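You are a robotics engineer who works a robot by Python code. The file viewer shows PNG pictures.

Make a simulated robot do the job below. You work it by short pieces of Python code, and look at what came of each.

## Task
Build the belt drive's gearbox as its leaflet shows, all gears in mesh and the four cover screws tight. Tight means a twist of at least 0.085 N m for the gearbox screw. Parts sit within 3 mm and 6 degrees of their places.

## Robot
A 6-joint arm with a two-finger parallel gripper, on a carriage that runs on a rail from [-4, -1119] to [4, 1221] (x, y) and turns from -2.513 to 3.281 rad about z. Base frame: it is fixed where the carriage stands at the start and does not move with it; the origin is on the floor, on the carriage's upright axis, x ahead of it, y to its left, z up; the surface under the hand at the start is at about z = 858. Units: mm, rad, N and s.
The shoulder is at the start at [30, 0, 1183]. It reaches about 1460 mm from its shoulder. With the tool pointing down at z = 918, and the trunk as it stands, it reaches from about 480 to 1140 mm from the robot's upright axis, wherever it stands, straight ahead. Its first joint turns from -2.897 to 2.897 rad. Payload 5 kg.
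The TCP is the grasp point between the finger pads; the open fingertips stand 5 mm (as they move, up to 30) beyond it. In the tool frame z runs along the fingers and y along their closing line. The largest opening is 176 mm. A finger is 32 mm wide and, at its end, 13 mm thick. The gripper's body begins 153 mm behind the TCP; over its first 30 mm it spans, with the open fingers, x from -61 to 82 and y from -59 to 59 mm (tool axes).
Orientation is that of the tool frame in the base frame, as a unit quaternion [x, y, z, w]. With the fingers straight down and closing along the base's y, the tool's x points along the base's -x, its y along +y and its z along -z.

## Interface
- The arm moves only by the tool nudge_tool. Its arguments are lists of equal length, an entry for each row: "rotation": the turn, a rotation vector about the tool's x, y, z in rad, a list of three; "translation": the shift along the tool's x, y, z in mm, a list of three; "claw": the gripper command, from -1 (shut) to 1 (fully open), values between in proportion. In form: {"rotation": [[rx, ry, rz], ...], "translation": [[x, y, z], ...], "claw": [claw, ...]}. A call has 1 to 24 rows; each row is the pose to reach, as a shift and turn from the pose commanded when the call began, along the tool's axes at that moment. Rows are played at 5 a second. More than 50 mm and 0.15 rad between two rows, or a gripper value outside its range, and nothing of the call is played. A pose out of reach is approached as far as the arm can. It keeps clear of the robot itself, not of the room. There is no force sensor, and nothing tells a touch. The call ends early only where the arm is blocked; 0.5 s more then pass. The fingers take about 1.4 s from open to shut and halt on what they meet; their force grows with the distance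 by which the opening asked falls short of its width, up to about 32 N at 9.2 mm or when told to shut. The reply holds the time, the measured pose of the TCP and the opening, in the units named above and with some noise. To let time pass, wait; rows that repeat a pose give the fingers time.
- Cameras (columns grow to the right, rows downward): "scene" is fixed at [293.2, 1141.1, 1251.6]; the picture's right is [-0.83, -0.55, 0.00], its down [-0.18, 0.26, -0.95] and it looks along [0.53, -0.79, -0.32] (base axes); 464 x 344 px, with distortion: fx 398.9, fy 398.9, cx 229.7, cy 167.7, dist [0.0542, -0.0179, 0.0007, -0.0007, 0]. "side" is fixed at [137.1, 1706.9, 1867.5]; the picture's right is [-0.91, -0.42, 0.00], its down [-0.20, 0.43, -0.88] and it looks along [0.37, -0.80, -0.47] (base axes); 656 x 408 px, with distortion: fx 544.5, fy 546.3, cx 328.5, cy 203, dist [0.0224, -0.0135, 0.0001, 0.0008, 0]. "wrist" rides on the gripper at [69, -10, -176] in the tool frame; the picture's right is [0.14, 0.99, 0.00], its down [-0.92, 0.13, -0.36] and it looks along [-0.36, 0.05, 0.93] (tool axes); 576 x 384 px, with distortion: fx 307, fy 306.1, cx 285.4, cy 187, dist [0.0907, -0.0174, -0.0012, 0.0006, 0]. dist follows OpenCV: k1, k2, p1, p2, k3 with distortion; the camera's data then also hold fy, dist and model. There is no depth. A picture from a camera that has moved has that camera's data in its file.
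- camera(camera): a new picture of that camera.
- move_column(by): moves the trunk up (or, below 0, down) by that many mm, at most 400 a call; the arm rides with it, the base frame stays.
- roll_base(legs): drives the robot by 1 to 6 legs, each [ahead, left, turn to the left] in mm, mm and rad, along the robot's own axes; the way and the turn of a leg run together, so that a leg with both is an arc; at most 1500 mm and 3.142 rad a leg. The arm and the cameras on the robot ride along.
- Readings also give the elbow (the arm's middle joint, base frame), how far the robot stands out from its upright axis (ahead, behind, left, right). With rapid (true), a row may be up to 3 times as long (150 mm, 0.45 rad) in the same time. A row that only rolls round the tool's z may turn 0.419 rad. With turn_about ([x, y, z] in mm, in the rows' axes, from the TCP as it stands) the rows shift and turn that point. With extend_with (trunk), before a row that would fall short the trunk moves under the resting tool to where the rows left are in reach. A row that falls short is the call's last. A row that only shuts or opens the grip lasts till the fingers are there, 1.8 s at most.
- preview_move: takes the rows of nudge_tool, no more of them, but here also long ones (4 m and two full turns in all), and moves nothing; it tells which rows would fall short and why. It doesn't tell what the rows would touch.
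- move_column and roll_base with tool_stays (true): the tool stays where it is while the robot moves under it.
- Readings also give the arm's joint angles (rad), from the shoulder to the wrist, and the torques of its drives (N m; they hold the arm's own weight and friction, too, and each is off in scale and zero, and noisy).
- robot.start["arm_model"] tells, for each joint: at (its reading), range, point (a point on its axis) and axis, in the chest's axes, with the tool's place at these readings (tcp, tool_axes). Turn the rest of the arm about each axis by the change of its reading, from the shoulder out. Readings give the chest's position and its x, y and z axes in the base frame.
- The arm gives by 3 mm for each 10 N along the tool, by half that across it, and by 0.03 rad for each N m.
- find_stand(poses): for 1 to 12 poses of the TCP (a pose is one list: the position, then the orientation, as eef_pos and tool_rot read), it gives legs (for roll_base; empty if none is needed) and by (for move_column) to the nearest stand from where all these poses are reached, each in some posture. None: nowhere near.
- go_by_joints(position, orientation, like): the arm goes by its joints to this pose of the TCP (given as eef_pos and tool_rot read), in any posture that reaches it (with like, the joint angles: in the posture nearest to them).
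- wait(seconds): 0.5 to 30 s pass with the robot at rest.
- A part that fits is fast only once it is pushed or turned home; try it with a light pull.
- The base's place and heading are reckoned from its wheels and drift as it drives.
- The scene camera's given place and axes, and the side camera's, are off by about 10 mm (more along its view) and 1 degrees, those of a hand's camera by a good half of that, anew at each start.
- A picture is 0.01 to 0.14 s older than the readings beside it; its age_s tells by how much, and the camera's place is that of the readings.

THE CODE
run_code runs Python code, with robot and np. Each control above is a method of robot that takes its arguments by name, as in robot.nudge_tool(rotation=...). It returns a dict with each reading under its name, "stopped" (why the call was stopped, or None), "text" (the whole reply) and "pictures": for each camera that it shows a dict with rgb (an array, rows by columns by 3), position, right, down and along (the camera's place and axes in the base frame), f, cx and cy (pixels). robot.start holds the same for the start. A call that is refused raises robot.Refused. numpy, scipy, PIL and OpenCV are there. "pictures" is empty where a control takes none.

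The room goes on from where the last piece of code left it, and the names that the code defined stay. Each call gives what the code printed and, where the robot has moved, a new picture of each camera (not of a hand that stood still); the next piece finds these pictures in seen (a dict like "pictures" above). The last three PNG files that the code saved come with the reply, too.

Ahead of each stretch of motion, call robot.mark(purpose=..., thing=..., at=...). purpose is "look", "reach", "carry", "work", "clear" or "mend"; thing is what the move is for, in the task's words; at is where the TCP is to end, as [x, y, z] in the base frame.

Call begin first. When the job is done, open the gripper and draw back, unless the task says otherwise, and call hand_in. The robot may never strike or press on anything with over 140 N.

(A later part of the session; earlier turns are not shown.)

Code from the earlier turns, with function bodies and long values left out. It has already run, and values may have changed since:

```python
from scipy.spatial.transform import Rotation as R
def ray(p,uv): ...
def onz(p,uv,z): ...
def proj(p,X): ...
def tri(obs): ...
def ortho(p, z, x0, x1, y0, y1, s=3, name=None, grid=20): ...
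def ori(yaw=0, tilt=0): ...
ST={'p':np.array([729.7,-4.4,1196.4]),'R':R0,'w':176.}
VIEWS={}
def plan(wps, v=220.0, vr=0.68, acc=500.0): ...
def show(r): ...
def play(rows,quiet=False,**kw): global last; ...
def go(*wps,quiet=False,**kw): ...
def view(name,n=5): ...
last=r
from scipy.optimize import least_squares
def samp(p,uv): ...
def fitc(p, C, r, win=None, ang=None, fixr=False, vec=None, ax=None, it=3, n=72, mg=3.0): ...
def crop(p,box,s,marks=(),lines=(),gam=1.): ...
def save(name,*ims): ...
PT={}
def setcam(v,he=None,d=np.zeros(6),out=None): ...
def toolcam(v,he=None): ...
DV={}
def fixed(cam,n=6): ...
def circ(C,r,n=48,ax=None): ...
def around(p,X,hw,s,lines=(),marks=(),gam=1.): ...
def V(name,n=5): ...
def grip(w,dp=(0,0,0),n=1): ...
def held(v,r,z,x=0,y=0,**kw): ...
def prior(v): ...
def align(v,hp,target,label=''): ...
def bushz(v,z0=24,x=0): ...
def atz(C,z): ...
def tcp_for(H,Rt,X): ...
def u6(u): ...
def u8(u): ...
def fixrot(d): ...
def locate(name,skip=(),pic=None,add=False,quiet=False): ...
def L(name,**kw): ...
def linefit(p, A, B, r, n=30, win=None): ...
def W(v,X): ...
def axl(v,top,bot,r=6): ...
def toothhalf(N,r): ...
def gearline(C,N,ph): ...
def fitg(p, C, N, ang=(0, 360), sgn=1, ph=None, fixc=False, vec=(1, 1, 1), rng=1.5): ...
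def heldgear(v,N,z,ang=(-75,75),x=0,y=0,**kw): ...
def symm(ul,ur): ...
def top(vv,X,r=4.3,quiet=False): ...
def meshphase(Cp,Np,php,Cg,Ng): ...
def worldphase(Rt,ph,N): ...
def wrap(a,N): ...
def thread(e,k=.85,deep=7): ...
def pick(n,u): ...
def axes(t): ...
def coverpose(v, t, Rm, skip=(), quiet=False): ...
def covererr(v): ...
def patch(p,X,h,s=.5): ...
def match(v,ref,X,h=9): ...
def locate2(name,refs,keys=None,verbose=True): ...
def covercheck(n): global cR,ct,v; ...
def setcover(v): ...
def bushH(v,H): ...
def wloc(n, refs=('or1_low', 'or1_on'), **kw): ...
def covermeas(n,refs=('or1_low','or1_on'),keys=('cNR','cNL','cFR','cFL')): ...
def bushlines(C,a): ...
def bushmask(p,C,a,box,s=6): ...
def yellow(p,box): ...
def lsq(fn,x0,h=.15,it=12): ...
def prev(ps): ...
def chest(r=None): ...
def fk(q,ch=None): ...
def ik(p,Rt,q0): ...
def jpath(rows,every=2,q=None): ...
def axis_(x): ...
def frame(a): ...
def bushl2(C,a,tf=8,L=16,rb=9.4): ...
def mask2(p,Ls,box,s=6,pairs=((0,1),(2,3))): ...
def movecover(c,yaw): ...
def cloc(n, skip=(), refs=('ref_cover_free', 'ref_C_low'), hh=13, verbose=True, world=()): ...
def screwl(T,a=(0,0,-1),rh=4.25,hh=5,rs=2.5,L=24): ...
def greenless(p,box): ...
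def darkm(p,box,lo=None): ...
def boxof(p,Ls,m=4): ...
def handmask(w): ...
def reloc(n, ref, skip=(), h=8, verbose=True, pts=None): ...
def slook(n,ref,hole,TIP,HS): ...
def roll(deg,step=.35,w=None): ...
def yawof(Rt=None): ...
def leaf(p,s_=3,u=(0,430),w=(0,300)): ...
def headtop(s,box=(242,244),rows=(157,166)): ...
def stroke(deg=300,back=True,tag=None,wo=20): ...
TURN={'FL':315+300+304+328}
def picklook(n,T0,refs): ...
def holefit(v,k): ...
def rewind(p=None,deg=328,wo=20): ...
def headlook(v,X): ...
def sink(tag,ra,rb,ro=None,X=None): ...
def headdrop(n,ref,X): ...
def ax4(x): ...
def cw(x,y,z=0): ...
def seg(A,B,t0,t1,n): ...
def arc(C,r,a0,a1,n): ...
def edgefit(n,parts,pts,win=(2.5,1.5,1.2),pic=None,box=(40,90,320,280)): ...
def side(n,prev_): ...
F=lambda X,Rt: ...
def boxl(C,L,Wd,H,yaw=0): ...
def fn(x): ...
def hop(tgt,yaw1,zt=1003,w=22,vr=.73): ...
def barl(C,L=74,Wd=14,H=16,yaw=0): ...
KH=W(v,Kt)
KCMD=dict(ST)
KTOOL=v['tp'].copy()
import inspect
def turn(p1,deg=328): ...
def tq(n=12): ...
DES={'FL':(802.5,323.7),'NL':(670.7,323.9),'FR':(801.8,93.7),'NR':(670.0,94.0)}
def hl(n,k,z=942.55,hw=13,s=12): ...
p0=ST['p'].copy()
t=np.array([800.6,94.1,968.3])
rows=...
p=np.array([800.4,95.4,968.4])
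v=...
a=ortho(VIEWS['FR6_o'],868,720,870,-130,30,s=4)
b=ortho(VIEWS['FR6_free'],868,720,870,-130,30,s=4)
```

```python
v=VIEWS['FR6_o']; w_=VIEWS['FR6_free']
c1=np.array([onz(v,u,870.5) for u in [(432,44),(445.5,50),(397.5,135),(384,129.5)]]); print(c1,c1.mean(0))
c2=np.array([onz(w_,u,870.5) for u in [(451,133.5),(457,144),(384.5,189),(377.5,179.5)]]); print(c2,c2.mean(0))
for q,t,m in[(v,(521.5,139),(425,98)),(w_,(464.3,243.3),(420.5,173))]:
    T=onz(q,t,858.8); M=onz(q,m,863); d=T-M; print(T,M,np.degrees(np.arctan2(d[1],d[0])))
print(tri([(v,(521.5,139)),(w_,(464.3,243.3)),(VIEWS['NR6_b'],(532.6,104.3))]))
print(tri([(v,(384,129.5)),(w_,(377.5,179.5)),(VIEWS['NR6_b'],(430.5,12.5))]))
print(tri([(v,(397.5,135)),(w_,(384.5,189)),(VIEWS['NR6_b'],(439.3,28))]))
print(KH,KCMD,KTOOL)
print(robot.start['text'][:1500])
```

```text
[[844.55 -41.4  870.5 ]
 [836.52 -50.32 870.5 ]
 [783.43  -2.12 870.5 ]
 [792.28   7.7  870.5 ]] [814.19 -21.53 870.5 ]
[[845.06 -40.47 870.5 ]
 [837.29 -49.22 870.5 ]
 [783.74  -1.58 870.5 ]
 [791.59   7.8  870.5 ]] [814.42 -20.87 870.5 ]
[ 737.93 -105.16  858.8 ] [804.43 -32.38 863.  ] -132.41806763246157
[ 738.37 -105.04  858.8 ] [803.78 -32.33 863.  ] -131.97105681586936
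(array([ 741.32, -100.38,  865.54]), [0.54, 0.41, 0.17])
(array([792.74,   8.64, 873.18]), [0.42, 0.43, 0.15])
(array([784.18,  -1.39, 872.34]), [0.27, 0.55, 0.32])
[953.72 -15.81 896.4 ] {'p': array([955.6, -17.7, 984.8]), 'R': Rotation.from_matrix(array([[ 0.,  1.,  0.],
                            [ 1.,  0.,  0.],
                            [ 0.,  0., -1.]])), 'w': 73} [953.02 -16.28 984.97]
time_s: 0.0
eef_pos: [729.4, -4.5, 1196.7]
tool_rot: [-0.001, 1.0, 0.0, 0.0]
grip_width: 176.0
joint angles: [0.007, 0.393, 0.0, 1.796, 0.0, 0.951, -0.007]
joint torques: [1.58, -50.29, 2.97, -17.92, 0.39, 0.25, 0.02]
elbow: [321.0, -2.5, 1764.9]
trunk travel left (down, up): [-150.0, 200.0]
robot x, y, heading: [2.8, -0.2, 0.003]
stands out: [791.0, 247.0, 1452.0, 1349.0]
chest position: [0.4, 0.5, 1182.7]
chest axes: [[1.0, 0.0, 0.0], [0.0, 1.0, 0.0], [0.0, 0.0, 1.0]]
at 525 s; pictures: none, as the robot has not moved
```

```python
tc=toolcam(VIEWS['now0'])
def onx(c,uv,x):
    o,d=ray(c,uv); return o+d*(x-o[0])/d[0]
for x in (17,20):
    print(x,[onx(tc,u,x).round(1).tolist() for u in [(191.5,162.5),(173,165),(154,198),(123,203),(396,188),(415,194),(443,232),(472,246)]])
BAR=np.array([814.4,-21.0,863.9]); yk=-132.3
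def fingerpts(w):
    P=[]
    for s in(-1,1):
        for z,o,hx in [(27.5,13,16),(0,16,17),(-15,32,20),(-30,32,20),(-55,36,20),(-75,36,20),(-110,25,20)]:
            for x in(-hx,hx): P.append([x,s*(w/2+o),z])
    for x in(-61,95):
        for y in(-59,59): P.append([x,y,-153])
    return np.array(P)
for a in (0,10,15,25):
    Rt=ori(yk,a); ar=np.radians(a); u0=-7; 
    vec=np.array([-u0,5.6]); H=np.array([16+vec@[-np.cos(ar),-np.sin(ar)],0,27.5+vec@[np.sin(ar),-np.cos(ar)]])
    if a==0: H[0]=0
    p=BAR-Rt.apply(H); P=p+Rt.apply(fingerpts(92)); low=P[P[:,2]<945]
    print(a,'H',H.round(1),'tcp',p.round(1),'max y below cover top',low[:,1].max().round(1),'min z',P[:,2].min().round(1))
```

```text
17 [[17.0, -56.2, -18.2], [17.0, -63.1, -25.9], [17.0, -56.7, -66.1], [17.0, -64.5, -73.1], [17.0, 55.1, -16.2], [17.0, 63.2, -22.2], [17.0, 57.5, -64.2], [17.0, 63.9, -72.9]]
20 [[20.0, -53.7, -27.1], [20.0, -60.3, -34.4], [20.0, -54.2, -72.3], [20.0, -61.6, -78.9], [20.0, 51.2, -25.2], [20.0, 58.8, -30.8], [20.0, 53.5, -70.5], [20.0, 59.5, -78.7]]
0 H [ 0.   0.  21.9] tcp [814.4 -21.  885.8] max y below cover top 49.0 min z 858.3
10 H [ 8.1  0.  23.2] tcp [811.7 -23.9 888.2] max y below cover top 52.9 min z 858.3
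15 H [ 7.8  0.  23.9] tcp [813.5 -22.  889. ] max y below cover top 58.0 min z 858.3
25 H [ 7.3  0.  25.4] tcp [817.2 -18.  890. ] max y below cover top 67.8 min z 858.3
at 525 s; pictures: none, as the robot has not moved
```

```python
a=12; Rk=ori(yk,a); Hk=np.array([7.5,0,23.3]); pk=BAR-Rk.apply(Hk); zt=Rk.apply([0,0,1]); print(pk)
rows=plan([dict(p=np.array([801.,92,993]),R=ori(-171,1),w=30,r=14),dict(p=pk-zt*100,R=ori(yk-3,a-1),w=92,r=35),dict(p=pk-zt*14,R=Rk,w=92,v=140)])
q=jpath(rows,every=2)
# later path to the holder, checked only
ang=90-a-2.7
Rp=ori(-118,-ang); Hs=np.array([953.7,-15.8,1020.]); r2=[]
S0_=dict(ST); ST.update(p=pk,R=Rk,w=0)
r2=plan([dict(p=pk+[0,0,60],R=ori(yk,a-8)),dict(p=Hs-Rp.apply(Hk)+[0,0,10],R=Rp),dict(p=Hs-Rp.apply(Hk)-[0,0,50],R=Rp)])
ST.update(S0_); jpath(r2,every=2,q=q[-1]);
```

```text
[812.72 -22.84 888.25]
0 [801.  93. 979.] [ 0.21  0.71  1.75 -0.    0.69  2.83]
2 [807.  67. 991.] [ 0.23  0.72  1.68 -0.06  0.79  2.65]
4 [817.  29. 989.] [ 0.25  0.76  1.6  -0.13  0.86  2.44]
6 [824.  -4. 979.] [ 0.26  0.8   1.55 -0.21  0.9   2.25]
8 [820. -15. 938.] [ 0.27  0.84  1.57 -0.24  0.85  2.24]
10 [815. -21. 902.] [ 0.27  0.88  1.58 -0.26  0.8   2.24]
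10 [815. -21. 902.] [ 0.27  0.88  1.58 -0.26  0.8   2.24]
max step [0.01 0.02 0.04 0.04 0.05 0.1 ]
0 [813. -23. 902.] [ 0.29  0.87  1.6  -0.23  0.77  2.2 ]
2 [822. -24. 954.] [0.36 0.79 1.63 0.04 0.73 1.92]
4 [846. -27. 969.] [0.45 0.8  1.61 0.43 0.75 1.49]
6 [871. -29. 985.] [0.53 0.84 1.56 0.76 0.88 1.15]
8 [ 896.  -32. 1000.] [0.6  0.91 1.49 0.98 1.07 0.92]
10 [ 921.  -35. 1015.] [0.64 1.01 1.39 1.15 1.29 0.79]
12 [ 942.  -37. 1013.] [0.66 1.13 1.29 1.28 1.48 0.72]
14 [942. -37. 969.] [0.66 1.18 1.27 1.28 1.47 0.68]
14 [942. -37. 969.] [0.66 1.18 1.27 1.28 1.47 0.68]
max step [0.05 0.06 0.06 0.2  0.11 0.22]
at 525 s; pictures: none, as the robot has not moved
```

```python
robot.mark(purpose="mend",thing="fallen hex key",at=pk.round(1).tolist())
play(rows)
v=L('key2_hover')
def barbox(C,ex,ez,L=80,Wd=14,H=16):
    # ex along the bar, ez along the shaft
    ex=np.array(ex,float); ez=np.array(ez,float); ey=np.cross(ez,ex); c=[np.array(C)+a*L/2*ex+b*H/2*ez for a,b in((-1,-1),(1,-1),(1,1),(-1,1),(-1,-1))]
    return [np.array(c)+ey*Wd/2,np.array(c)-ey*Wd/2,np.array([np.array(C)+8*ez,np.array(C)+109.5*ez])]
sdir=np.array([np.cos(np.radians(yk)),np.sin(np.radians(yk)),-.047]); sdir/=np.linalg.norm(sdir); bdir=np.array([-np.sin(np.radians(yk)),np.cos(np.radians(yk)),0])
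save('a.png',crop(v,(190,110,400,290),5,lines=[(proj(v,l),(0,255,255)) for l in barbox(BAR,bdir,sdir)]))
print('bar in tool',(BAR-v['tp'])@v['tR'])
```

```text
t 527.5 pos [814.8, -22.3, 901.6] err [ 0.12 -1.61 -0.34] mrad [ 0.  5. -1.] w 90.9 tq [1.39, -72.37, 2.03, -13.49, -0.16, 0.55, 0.05] 
key2_hover loc {'f2': [-0.0, -0.1]} 
  tool [814.77 -21.38 901.16] tool-cmd [ 0.09 -0.69 -0.78] mrad [ 0.71  4.43 -1.99] sd [0.45 0.25 0.51]
bar in tool [ 7.87 -0.39 36.42]
at 527 s; pictures: scene, wrist, side, a.png
```

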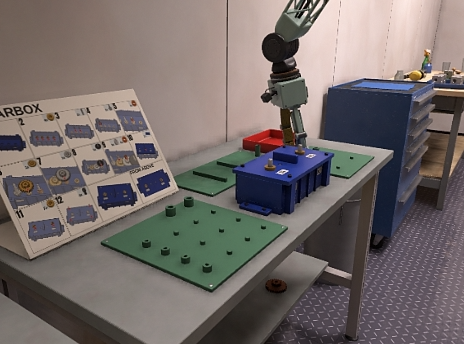

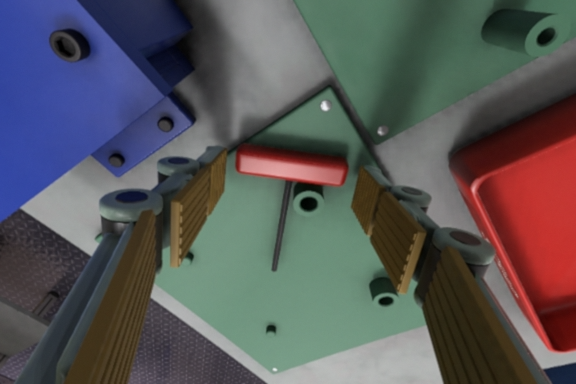

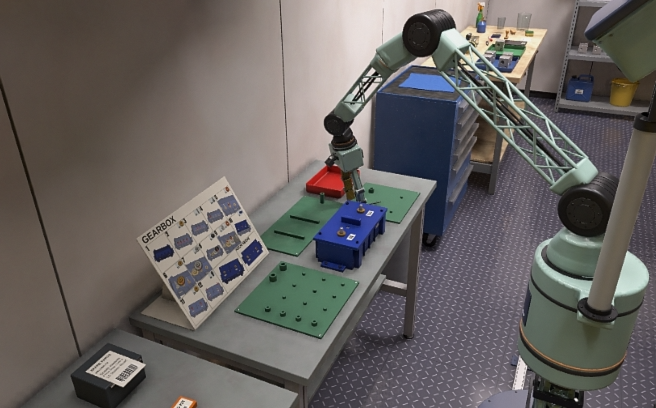

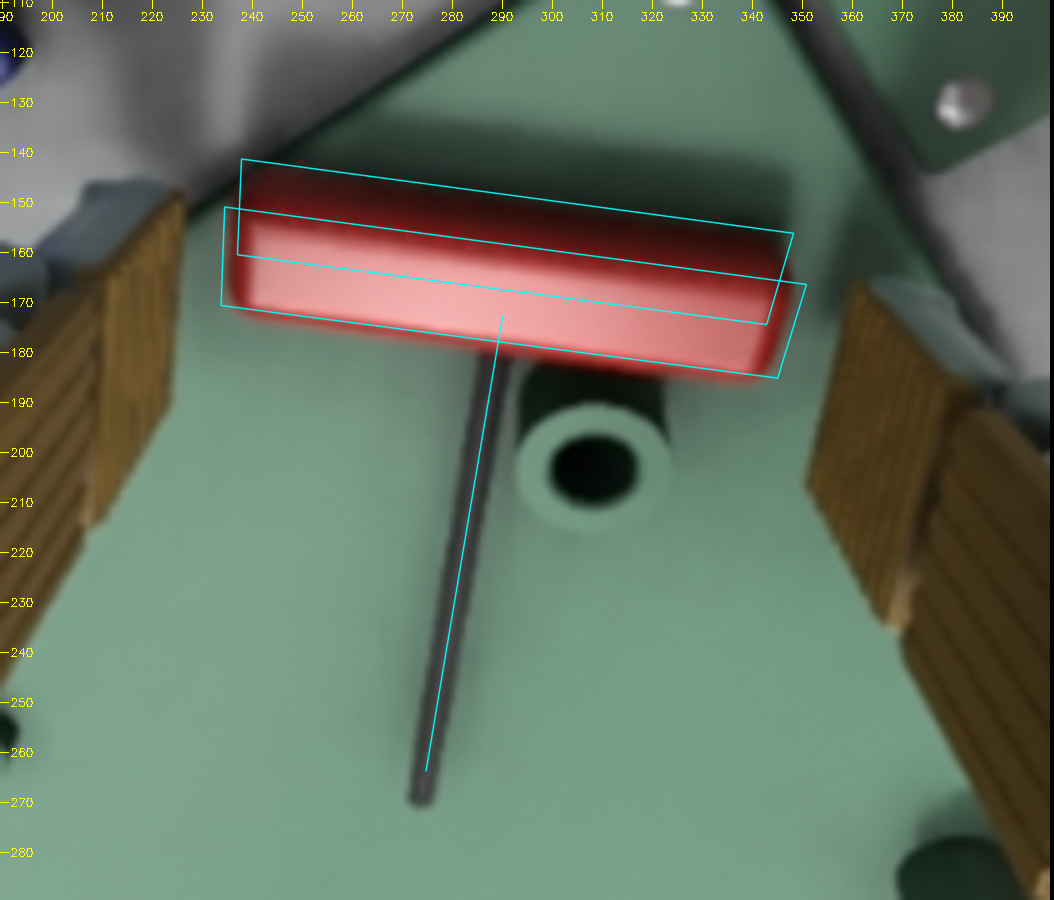

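```python
pk2=pk+sdir*[1,1,0]*.8+[0,0.3,0.2]
go(dict(p=pk2,R=Rk,w=89,v=70))
v=L('key2_down'); print('bar in tool',(BAR+sdir*1.2-v['tp'])@v['tR'])
grip(62)
v=L('key2_held')
save('a.png',crop(v,(190,110,400,300),5,lines=[(proj(v,l),(0,255,255)) for l in barbox(BAR+sdir*1.2,bdir,sdir)]))
```

```text
t 528.5 pos [811.9, -24.4, 888.9] err [-0.29 -1.27  0.45] mrad [ 0.  5. -1.] w 88.7 tq [2.15, -73.23, 2.66, -12.96, -0.02, 0.53, -0.06] 
key2_down loc {'f2': [-0.1, -0.1]} 
  tool [812.12 -23.08 888.84] tool-cmd [-0.07  0.06  0.39] mrad [ 0.87  4.51 -2.21] sd [0.45 0.23 0.5 ]
bar in tool [ 7.09  0.38 24.04]
t 529.1 pos [812.0, -24.6, 889.4] err [-0.19 -1.47  0.95] mrad [-1.  3.  0.] w 79.7 tq [1.55, -70.35, 2.18, -12.75, -0.04, 0.84, 0.06] 
key2_held loc {'f2': [-0.1, -0.1]} 
  tool [812.2  -23.24 889.36] tool-cmd [ 0.01 -0.1   0.91] mrad [-0.12  2.57 -1.7 ] sd [0.45 0.23 0.5 ]
at 529 s; pictures: scene, wrist, side, a.png
```

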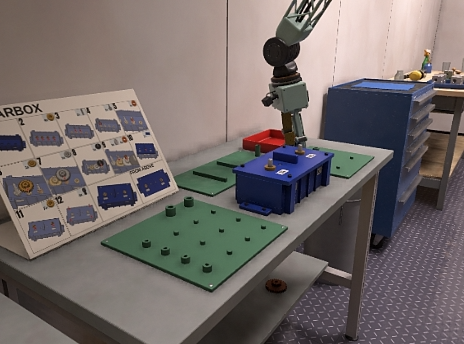

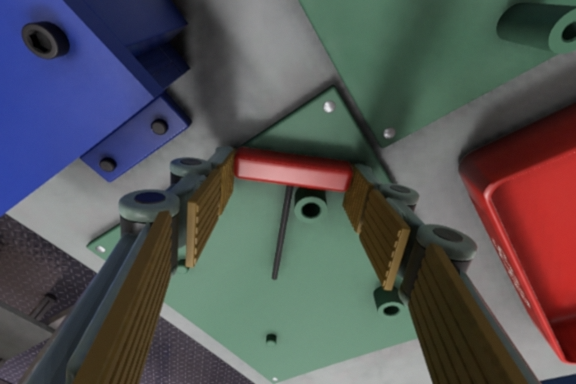

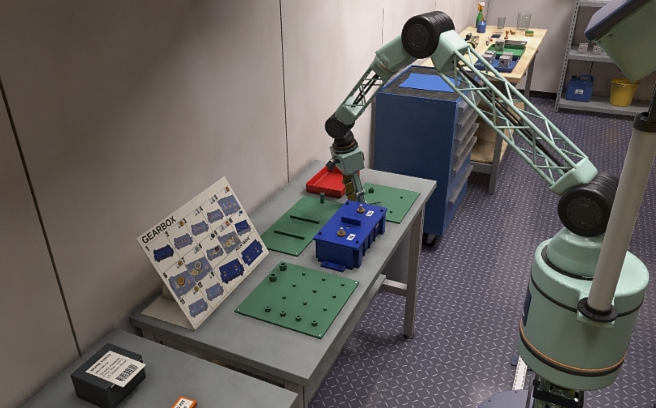

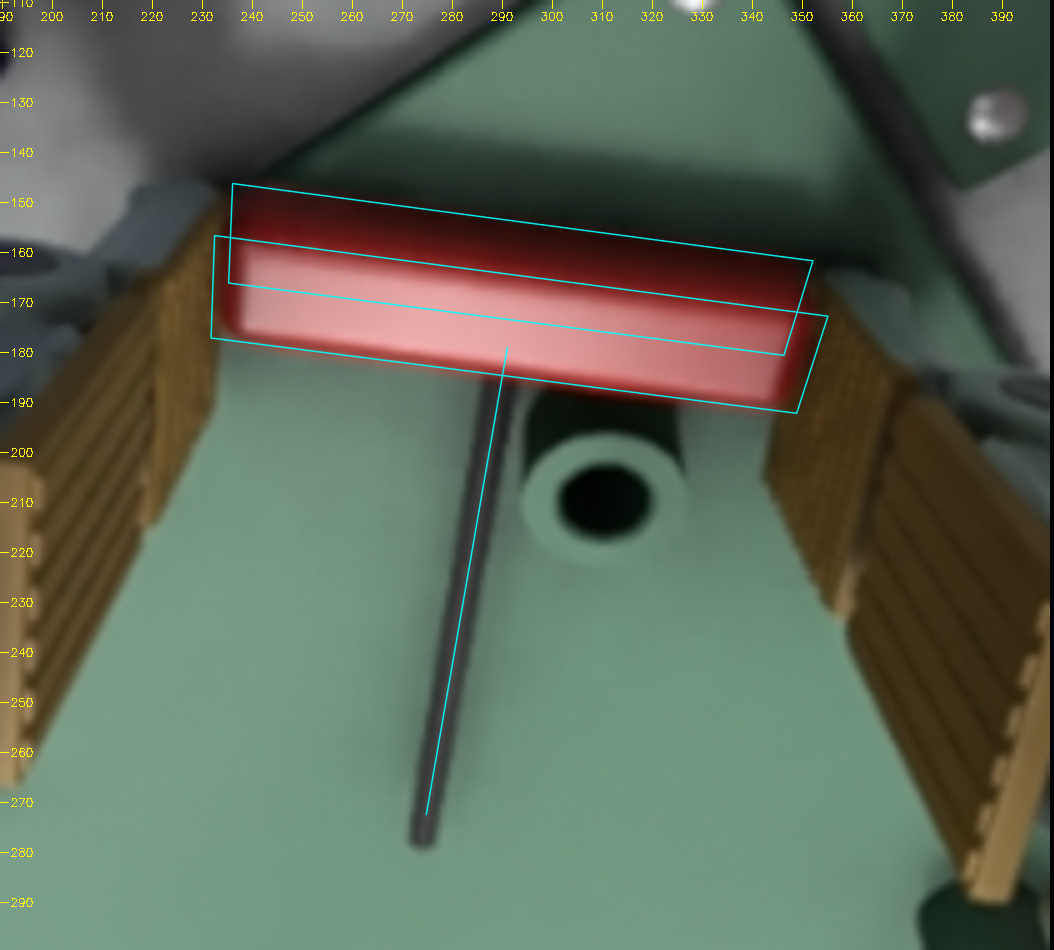

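```python
robot.mark(purpose="mend",thing="hex key, back to its holder",at=[942,-37,975])
go(dict(p=ST['p']+[0,0,38],R=Rk,w=62,v=90))
v=L('key2_up')
save('a.png',crop(VIEWS['key2_held'],(220,130,370,300),4),crop(v,(220,130,370,300),4))
```

```text
t 530.2 pos [812.4, -23.6, 927.1] err [ 0.21 -0.47  0.65] mrad [ 1.  3. -1.] w 79.7 tq [1.12, -72.88, 1.95, -14.04, -0.1, 0.5, -0.04] 
key2_up loc {} 
  tool [812.38 -23.56 926.93] tool-cmd [ 0.19 -0.43  0.48] mrad [ 1.57  2.05 -0.92] sd [0.62 0.62 0.62]
at 530 s; pictures: scene, wrist, side, a.png
```

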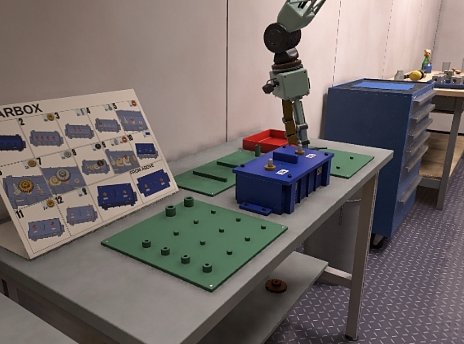

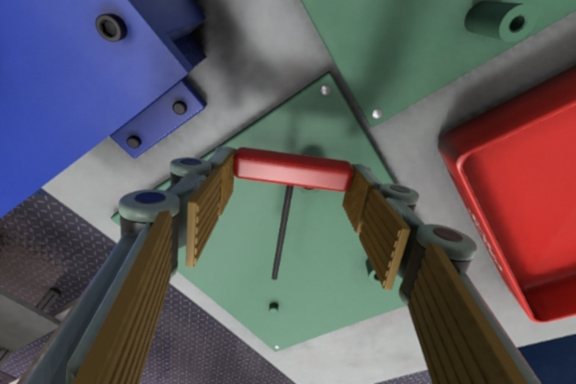

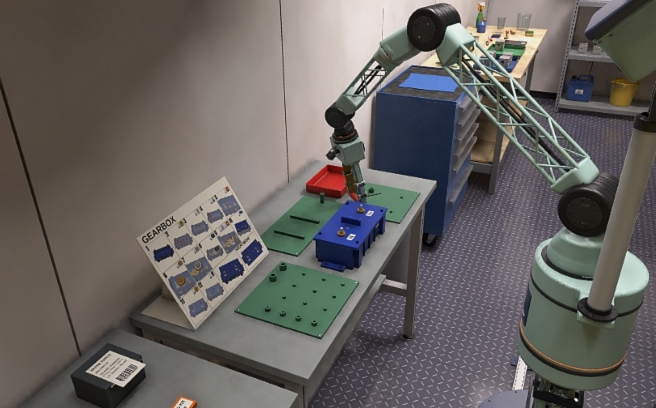

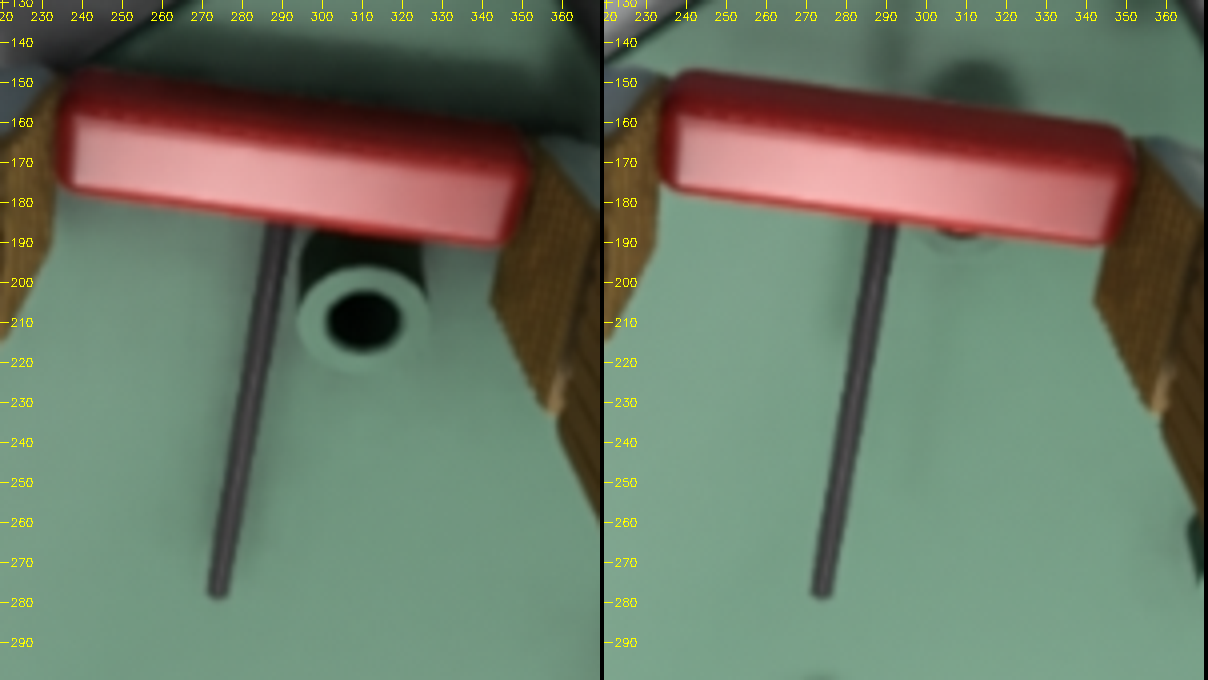

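```python
vh=VIEWS['key2_held']
T,res=tri([(VIEWS['FR6_o'],(522.3,139.3)),(VIEWS['FR6_free'],(464.6,244.2)),(VIEWS['NR6_b'],(532.6,104.3)),(vh,(274.2,278.6)),(VIEWS['key2_hover'],(273.8,270.2))]); print(T,res)
for z in(859,864,865): print(z,onz(vh,(274.2,278.6),z),onz(VIEWS['FR6_free'],(464.6,244.2),z))
Bc=BAR+sdir*[1,1,0]*.6; print(np.linalg.norm(T-Bc),(T-Bc))
Tt=(onz(vh,(274.2,278.6),863.8)-vh['tp'])@vh['tR']; Bt=(np.r_[Bc[:2],863.8]-vh['tp'])@vh['tR']; d=Tt-Bt; print(Tt,Bt,np.linalg.norm(d),np.degrees(np.arctan2(-d[0],d[2])),np.degrees(np.arcsin(d[1]/np.linalg.norm(d))))
# holder from the last near pictures
for n in ['key2_hover','key2_held','key2_up']:
    f=fitc(VIEWS[n],KH,3.5,mg=2.,win=2.2,it=4); print(n,None if f is None else (f['C'],f['r'],f['mad'],f['n']))
save('a.png',around(VIEWS['key2_up'],KH,(30,25),10,lines=[circ(KH,8),circ(KH,3.5)]),around(VIEWS['key2_hover'],KH,(30,25),10,lines=[circ(KH,8),circ(KH,3.5)]))
```

```text
[741.5  -99.93 867.52] [0.35, 0.74, 0.96, 0.72, 0.63]
859 [ 735.15 -108.69  859.  ] [ 737.52 -105.6   859.  ]
864 [ 738.84 -104.09  864.  ] [ 739.83 -101.75  864.  ]
865 [ 739.58 -103.17  865.  ] [ 740.29 -100.98  865.  ]
106.90020293832286 [-72.49 -78.48   3.62]
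[-101.61    0.41   47.93] [ 7.84  0.17 24.46] 111.93949166051011 77.89606531721553 0.12307749039216256
key2_hover (array([953.29, -16.33, 896.4 ]), np.float64(3.3533738333155925), np.float64(0.0794326087553241), 72)
key2_held (array([953.69, -16.6 , 896.4 ]), np.float64(3.8294010893531367), np.float64(0.10864118577874837), 65)
key2_up (array([953.61, -17.03, 896.4 ]), np.float64(3.3394258009713953), np.float64(0.0808211091109956), 72)
at 530 s; pictures: a.png
```

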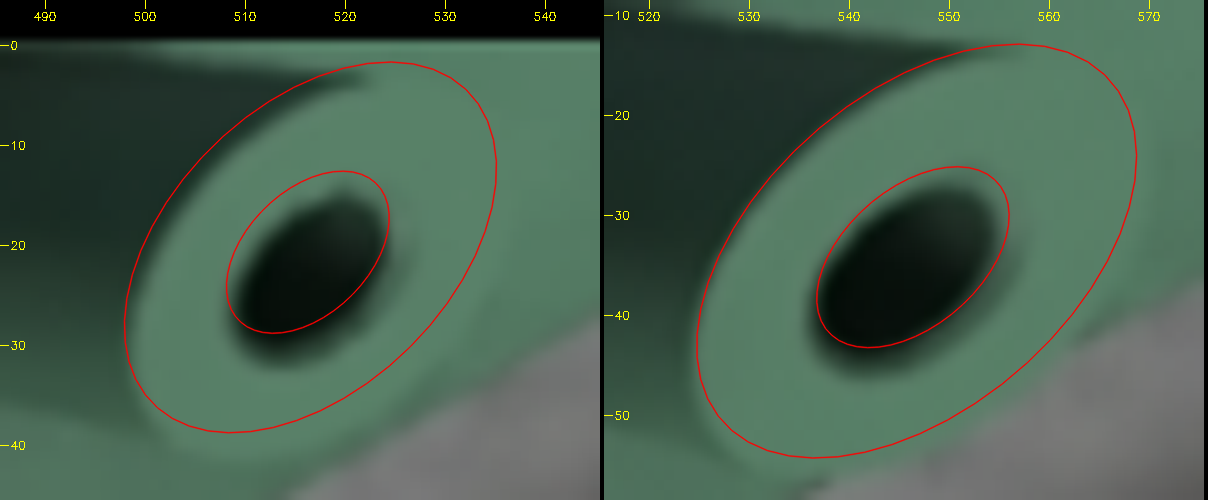

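```python
Tt=(onz(vh,(274.2,278.6),864.8)-vh['tp'])@vh['tR']; Bt=(np.r_[Bc[:2],864.5]-vh['tp'])@vh['tR']; d=Tt-Bt; ang=np.degrees(np.arctan2(-d[0],d[2])); print(Tt,Bt,np.linalg.norm(d),ang)
KH=np.array([953.7,-16.3,896.4]); Rp=ori(-122,-ang); print(Rp.apply(d/np.linalg.norm(d)))
pf=KH+[0,0,8]-Rp.apply(Tt)
rows=plan([dict(p=ST['p']+[8,-2,55],R=ori(-131,0),r=40),dict(p=pf+[-8,0,24],R=ori(-122.5,-ang+4),r=25),dict(p=pf,R=Rp,v=100)],vr=.55)
for p,q,w in rows: print(p.round(0),'tip',(p+q.apply(Tt)).round(0))
jpath(rows,every=4)
play(rows)
v=L('key2_low')
tc=toolcam(v); Ht=(KH-v['tp'])@v['tR']; print('holder in tool',Ht,'tip world',v['tp']+v['tR']@Tt)
save('a.png',around(v,KH+[0,0,4],(30,35),12,lines=[circ(KH,8),circ(KH,3.5),circ(v['tp']+v['tR']@Tt,2.4)]))
```

```text
[-100.67    0.33   46.71] [ 7.69  0.17 23.78] 110.76253030643268 78.05118253492752
[ 0. -0. -1.]
[813. -23. 935.] tip [ 742. -103.  907.]
[817. -24. 957.] tip [ 747. -103.  920.]
[822. -25. 978.] tip [ 757. -101.  930.]
[831. -26. 987.] tip [770. -98. 928.]
[840. -27. 991.] tip [784. -94. 923.]
[849. -28. 996.] tip [798. -90. 919.]
[ 859.  -29. 1000.] tip [813. -84. 915.]
[ 868.  -30. 1005.] tip [829. -78. 912.]
[ 877.  -31. 1009.] tip [845. -71. 911.]
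[ 887.  -32. 1014.] tip [861. -64. 911.]
[ 896.  -33. 1019.] tip [878. -56. 912.]
[ 905.  -34. 1023.] tip [894. -48. 914.]
[ 914.  -35. 1028.] tip [911. -39. 917.]
[ 924.  -36. 1032.] tip [927. -31. 922.]
[ 931.  -37. 1035.] tip [940. -24. 925.]
[ 936.  -37. 1024.] tip [948. -19. 915.]
[ 940.  -37. 1013.] tip [954. -16. 904.]
0 [813. -23. 935.] [ 0.29  0.83  1.59 -0.22  0.81  2.19]
4 [840. -27. 991.] [0.43 0.76 1.62 0.33 0.74 1.6 ]
8 [ 877.  -31. 1009.] [0.56 0.83 1.58 0.88 0.92 1.05]
12 [ 914.  -35. 1028.] [0.65 0.97 1.47 1.21 1.24 0.76]
16 [ 940.  -37. 1013.] [0.67 1.12 1.36 1.36 1.47 0.66]
16 [ 940.  -37. 1013.] [0.67 1.12 1.36 1.36 1.47 0.66]
max step [0.04 0.04 0.04 0.16 0.09 0.17]
t 534.0 pos [938.9, -36.6, 1014.1] err [-1.35  0.6   1.54] mrad [ 3. -3. -4.] w 79.7 tq [2.36, -79.96, 2.92, -13.57, 2.5, 3.1, 0.1] 
key2_low loc {} 
  tool [ 939.28  -36.59 1013.78] tool-cmd [-0.97  0.61  1.22] mrad [ 3.14 -3.04 -1.56] sd [0.62 0.62 0.62]
holder in tool [-109.9     1.33   48.14] tip world [953.1  -15.37 905.73]
at 534 s; pictures: scene, wrist, side, a.png
```

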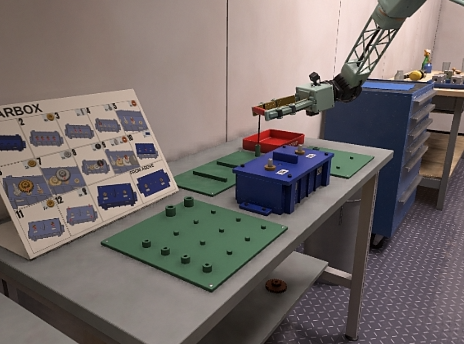

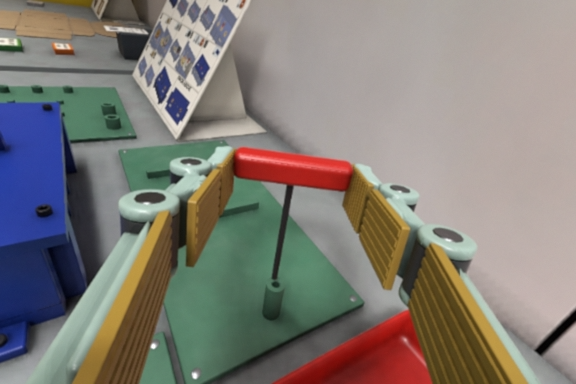

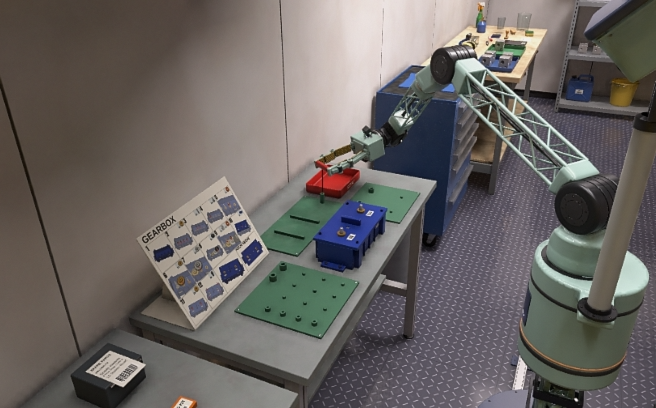

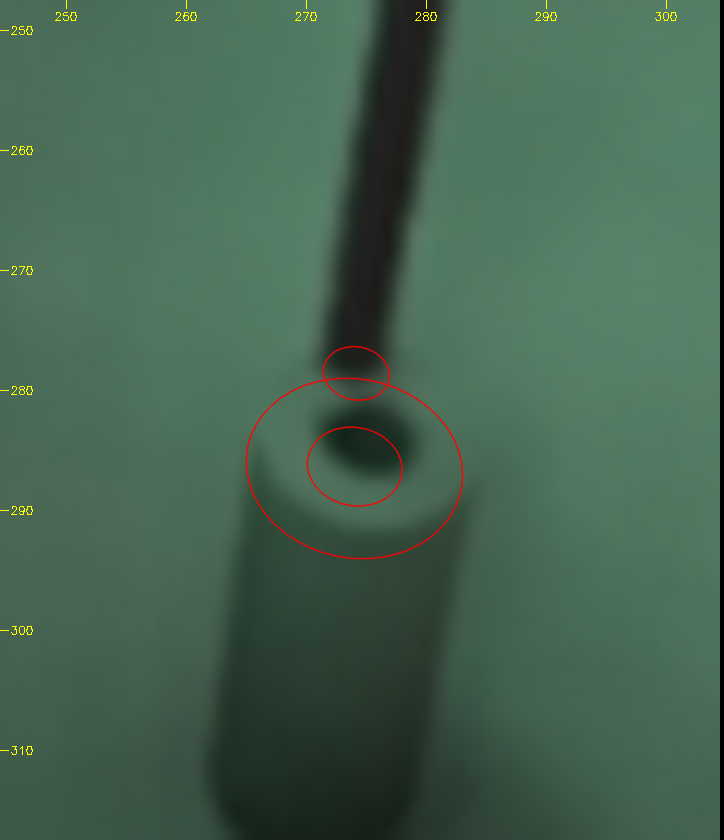

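```python
v=VIEWS['key2_low']
def blob(v,uv,h=5,sign=1):
    u0,v0=int(round(uv[0])),int(round(uv[1])); P=v['f32'][v0-h:v0+h+1,u0-h:u0+h+1].mean(2); b=np.median(np.r_[P[0],P[-1],P[:,0],P[:,-1]]); W_=np.clip(sign*(P-b),0,None); W_=np.clip(W_-.25*W_.max(),0,None)
    yy,xx=np.mgrid[-h:h+1,-h:h+1]; return np.array([u0+(W_*xx).sum()/W_.sum(),v0+(W_*yy).sum()/W_.sum()])
vu=VIEWS['key2_hover']; print('rivets',onz(vu,blob(vu,(383,130),7),856.3),onz(vu,blob(vu,(325,105),7),856.3))
P={'m3c':PT['m3c'],'r876':onz(vu,blob(vu,(383,130),7),856.3),'r858':onz(vu,blob(vu,(325,105),7),856.3),'m3a':PT['m3a'],'FR':np.r_[DES['FR'],942.55],'FL':np.r_[DES['FL'],942.55],'k1':PT['k1'],'k2':PT['k2'],'KH':KH}
save('a.png',*[around(v,X,(10,10),10,marks=[X]) for k,X in list(P.items())[:5]])
save('b.png',*[around(v,X,(10,10),10,marks=[X]) for k,X in list(P.items())[5:]])
print({k:proj(v,X)[0].round(1).tolist() for k,X in P.items()})
s=fixed('scene',10); d_=fixed('side',10)
save('c.png',around(s,KH+[0,0,50],(16,30),14,marks=[KH],gam=.7),around(d_,KH+[0,0,50],(16,30),14,marks=[KH],gam=.7))
```

```text
rivets [876.29 -37.42 856.3 ] [853.93  -0.59 856.3 ]
{'m3c': [351.8, 300.7], 'r876': [192.4, 378.0], 'r858': [151.1, 348.3], 'm3a': [123.7, 152.6], 'FR': [42.5, 210.8], 'FL': [45.3, 106.2], 'k1': [111.0, 117.3], 'k2': [106.7, 104.4], 'KH': [274.1, 286.3]}
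at 534 s; pictures: a.png, b.png, c.png
```

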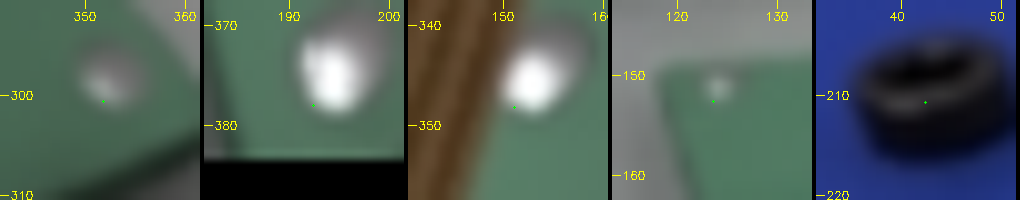

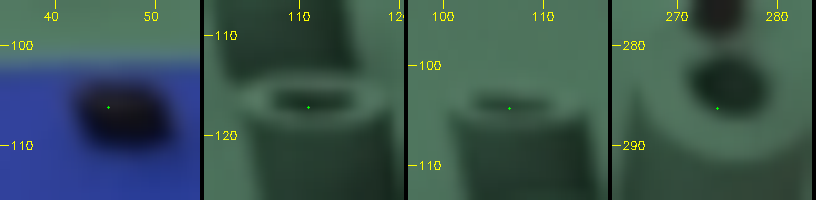

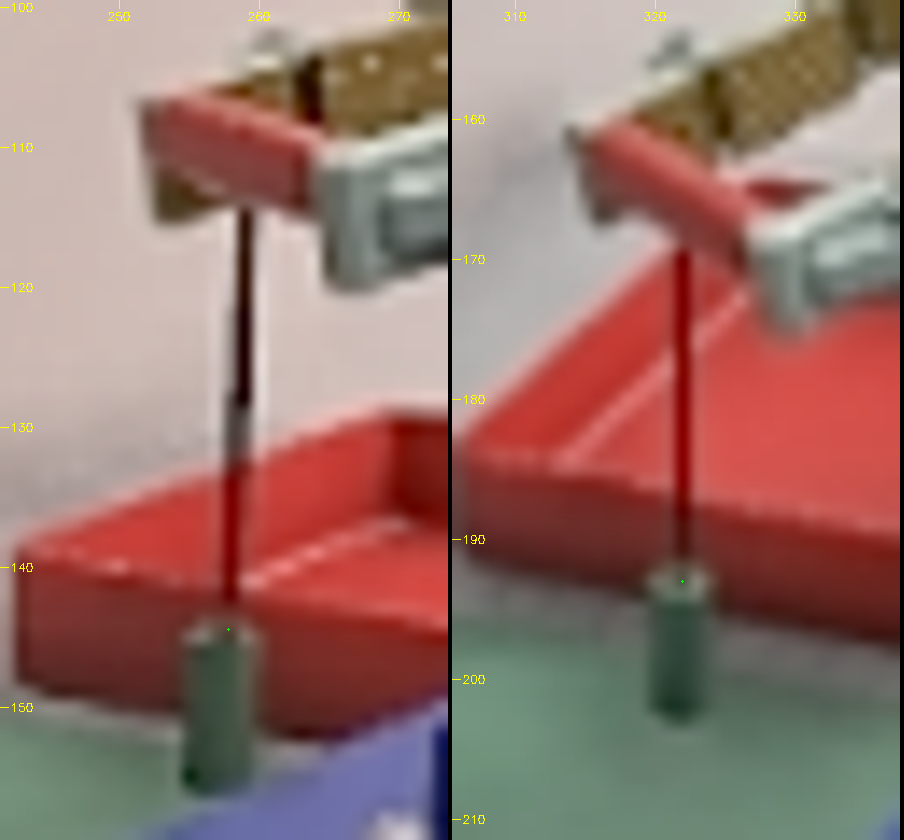

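```python
def fitpose(n,pairs,sdp=3.,sdr=5.,sg=.4):
    v=VIEWS[n]; m,_=prior(v); sd=np.array([sdp]*3+[sdr]*3); b={a:v[a] for a in('f','fy','cx','cy','dist')}
    X=np.array([p[0] for p in pairs],float); U=np.array([p[1] for p in pairs],float)
    r=least_squares(lambda x:np.r_[((proj(setcam(v,None,x,b),X)-U)/sg).ravel(),(x-m)/sd],m); DV[n]=r.x; setcam(v,None,r.x)
    print(n,'res',(proj(v,X)-U).round(1).tolist(),'tool-cmd',(v['tp']-v['cmd']['p']).round(2),'mrad',((R.from_matrix(v['tR'])*v['cmd']['R'].inv()).as_rotvec()*1000).round(1),'sd',np.sqrt(np.diag(np.linalg.inv(r.jac.T@r.jac))).round(1)); return v
v=fitpose('key2_low',[(PT['m3c'],(352.4,298.6)),(PT['m3a'],(124,151)),(P['FR'],(43.3,208.2)),(P['FL'],(46,105.3)),(PT['k1'],(111.3,116.6)),(PT['k2'],(107,103.9)),(KH,(275,284.2)),(P['r876'],(194.6,375.2))])
dn=d/np.linalg.norm(d); Tt2=Tt-dn*2.1
tip=v['tp']+v['tR']@Tt2; print('tip',tip,'to holder',KH-tip,'shaft dir',v['tR']@dn, proj(v,tip))
f=fitc(v,KH,3.5,mg=2.,win=2.2,it=4); print(f['C'],f['r'],f['uv'])
print('scene',proj(s,tip)-proj(s,KH),'side',proj(d_,tip)-proj(d_,KH))
```

```text
key2_low res [[0.3, -0.1], [0.1, 0.7], [0.4, 0.3], [-0.2, -0.3], [-0.0, -0.2], [-0.1, -0.2], [0.1, -0.3], [-0.7, 0.0]] tool-cmd [-2.14 -0.19 -0.56] mrad [ 4.2 -2.5 -2.7] sd [0.3 0.3 0.4 1.2 2.1 0.8]
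tip [951.87 -16.08 906.06] to holder [ 1.83 -0.22 -9.66] shaft dir [ 0.  0. -1.] [[274.48 276.96]]
[953.72 -16.63 896.4 ] 3.2763480675142573 [275.33 284.21]
scene [[ 0.53 -2.63]] side [[ 0.36 -2.09]]
at 534 s; pictures: none, as the robot has not moved
```

```python
go(dict(p=ST['p']+[1.7,-.4,-7.0],R=ST['R'],v=40))
v=view('key2_low2')
PP={'m3c':PT['m3c'],'m3a':PT['m3a'],'r876':P['r876'],'k1':PT['k1'],'mat1':[960,60,856.5]}
def holderoff(n,ref):
    v=VIEWS[n]; rf=VIEWS[ref]; pairs=[]
    # track small image patches from the reference picture
    m,_=prior(v); mr,_=prior(rf); setcam(v,None,DV[ref]+m-mr)
    for X in [PT['m3c'],PT['m3a'],P['FR'],P['FL'],PT['k1'],PT['k2'],P['r876'],KH-[0,0,38]]:
        u0=proj(rf,X)[0]; u1=proj(v,X)[0]; g=np.stack(np.mgrid[-4:5,-4:5],-1).reshape(-1,2).astype(float)
        if u1[1]>379: continue
        T_=samp(rf,u0+g); T_=(T_-T_.mean(0))/T_.std()
        def fn(e):
            I=samp(v,u1+e+g); return ((I-I.mean(0))/I.std()-T_).ravel()
        r=least_squares(fn,[0.,0.]); pairs.append((X,u1+r.x))
    return fitpose(n,pairs,sg=.25)
v=holderoff('key2_low2','key2_low'); tip=v['tp']+v['tR']@Tt2; print('tip',tip,'to holder',KH-tip)
s=fixed('scene',10); d_=fixed('side',10)
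save('a.png',around(v,KH+[0,0,4],(20,25),14,lines=[circ(KH,3.4),circ(tip,2.4)],gam=.7),around(s,KH+[0,0,20],(10,25),14,marks=[KH],gam=.7))
```

```text
t 534.9 pos [940.4, -37.7, 1005.3] err [-1.55 -0.1  -0.26] mrad [-1. -0. -3.] w 79.7 tq [1.56, -81.22, 1.83, -12.95, 2.47, 2.93, 0.02] 
key2_low2 res [[1.8, -0.7], [-0.4, -0.2], [1.6, 1.4], [-0.7, -1.7], [-0.1, 0.4], [0.0, 0.8], [-2.2, -0.6], [-0.1, 0.5]] tool-cmd [-1.81  0.97 -6.74] mrad [13.  -7.2 -1. ] sd [0.2 0.2 0.2 0.8 1.3 0.5]
tip [954.37 -14.37 893.14] to holder [-0.67 -1.93  3.26]
at 535 s; pictures: scene, wrist, side, a.png
```

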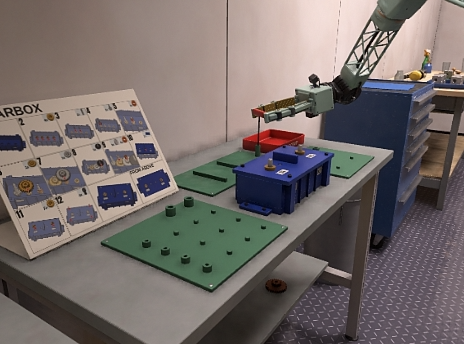

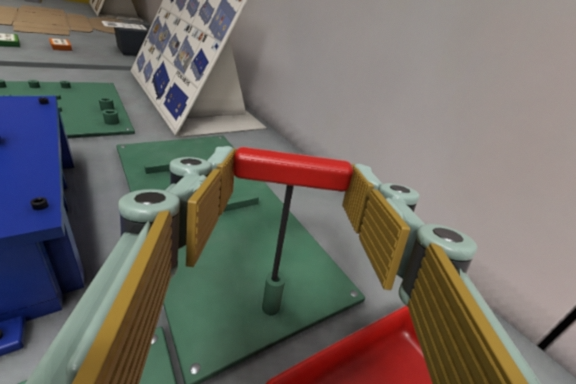

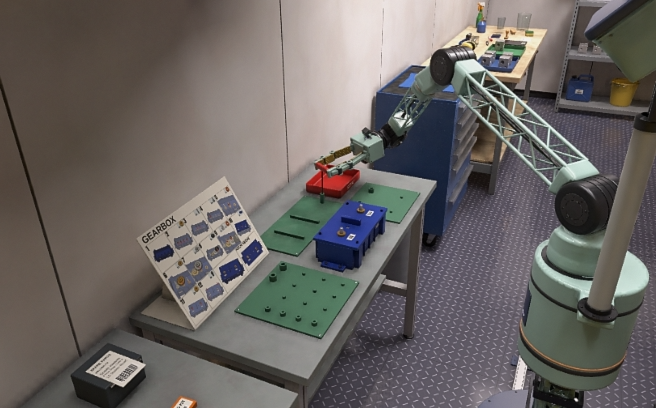

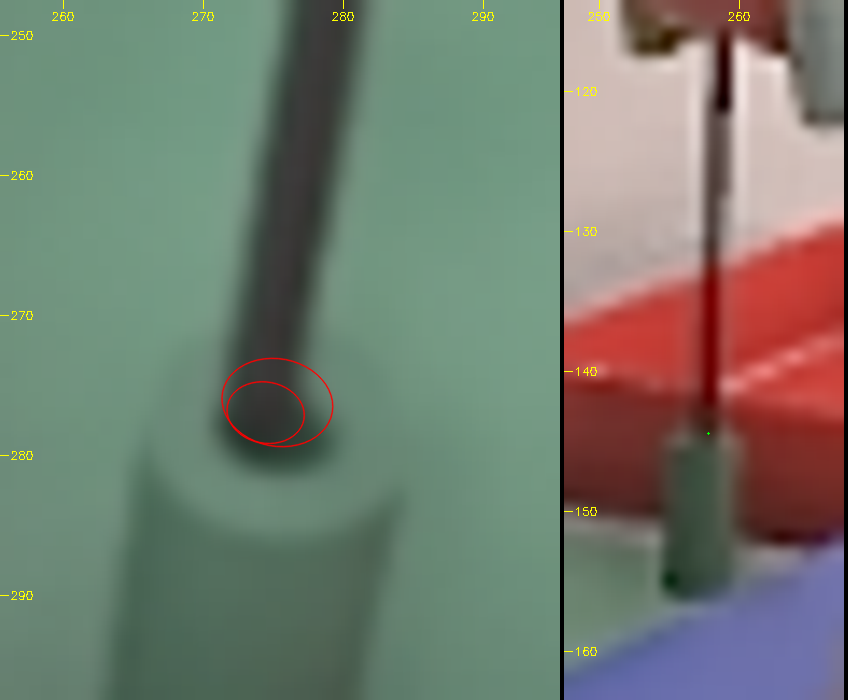

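```python
go(dict(p=ST['p']+[1.0,-.5,-.6],R=ST['R'],v=20,r=0),dict(p=ST['p']+[1.0,-.5,-5.5],R=ST['R'],v=20))
v=view('key2_in')
save('a.png',crop(v,(255,250,297,302),14,gam=.7),crop(VIEWS['key2_low2'],(255,250,297,302),14,gam=.7))
```

```text
t 535.6 pos [941.9, -38.6, 1001.1] err [-1.05 -0.5   1.04] mrad [ 1. -4.  1.] w 79.7 tq [2.24, -82.14, 1.96, -13.8, 2.46, 3.0, 0.16]
at 536 s; pictures: scene, wrist, side, a.png
```

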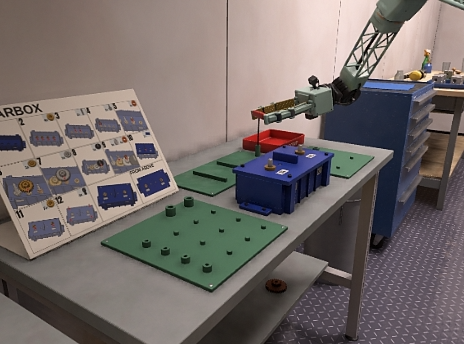

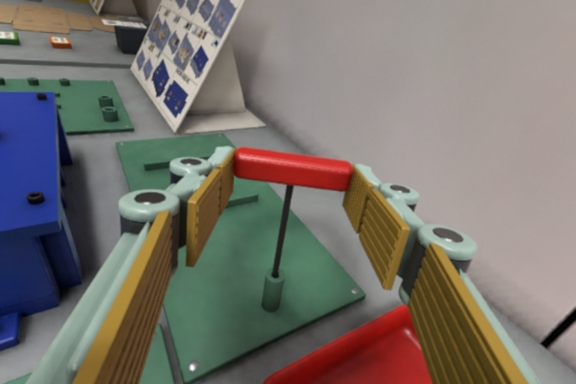

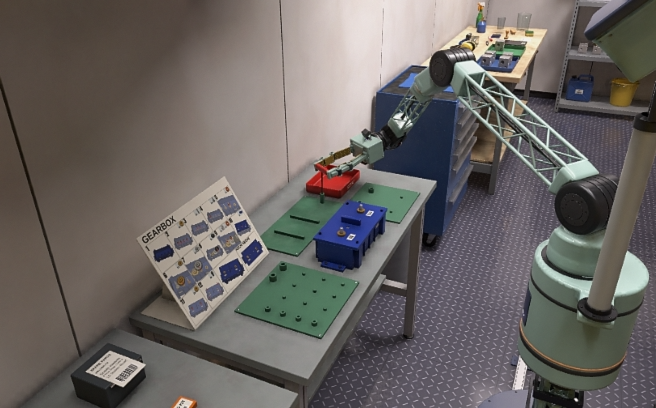

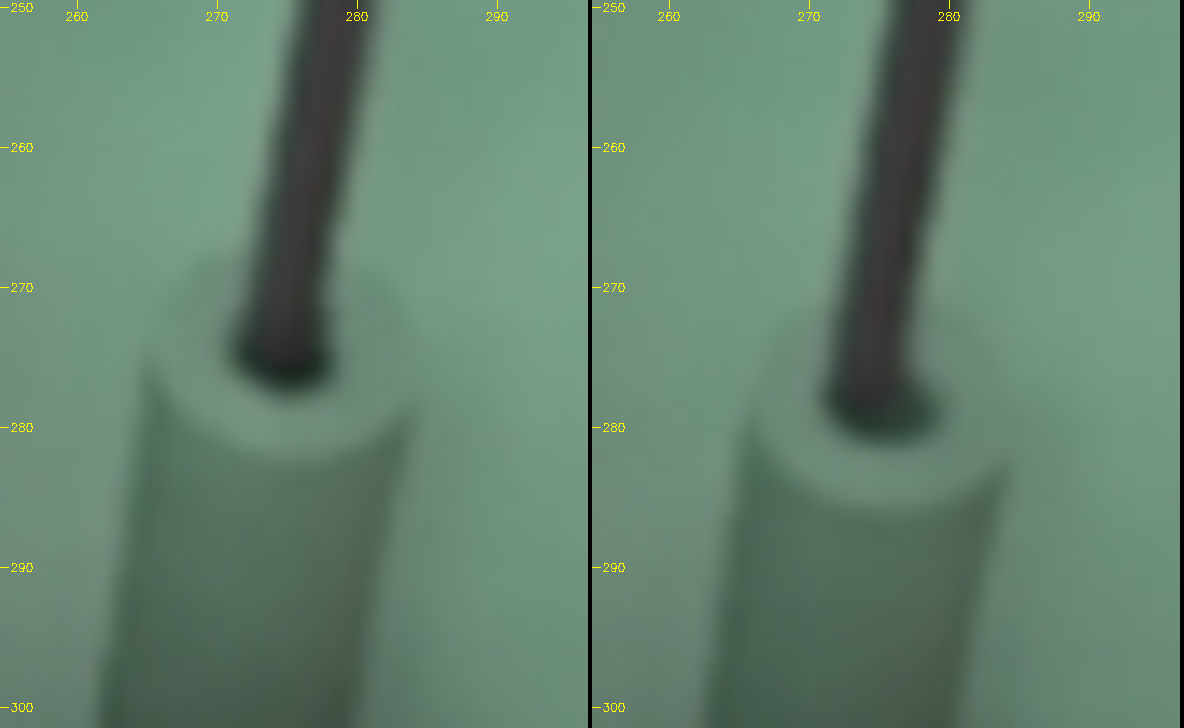

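```python
go(dict(p=ST['p']+[0,0,-33.5],R=ST['R'],v=50))
v=view('key2_in2')
save('a.png',crop(v,(220,130,370,300),5,gam=.8))
vh=VIEWS['key2_held']
im=ortho(vh,942.55,792,812,84,104,s=25,grid=0); im2=ortho(VIEWS['key2_hover'],942.55,792,812,84,104,s=25,grid=0)
save('b.png',(255*(im/255.)**.5).astype(np.uint8),(255*(im2/255.)**.5).astype(np.uint8))
save('c.png',crop(vh,(265,235,290,285),16,gam=.7),crop(VIEWS['key2_up'],(265,235,290,285),16,gam=.7))
```

```text
t 536.8 pos [944.0, -37.6, 969.1] err [1.05 0.5  2.54] mrad [2. 5. 4.] w 79.7 tq [1.28, -84.17, 2.48, -14.42, 3.23, 2.75, -0.07]
at 537 s; pictures: scene, wrist, side, a.png, b.png, c.png
```

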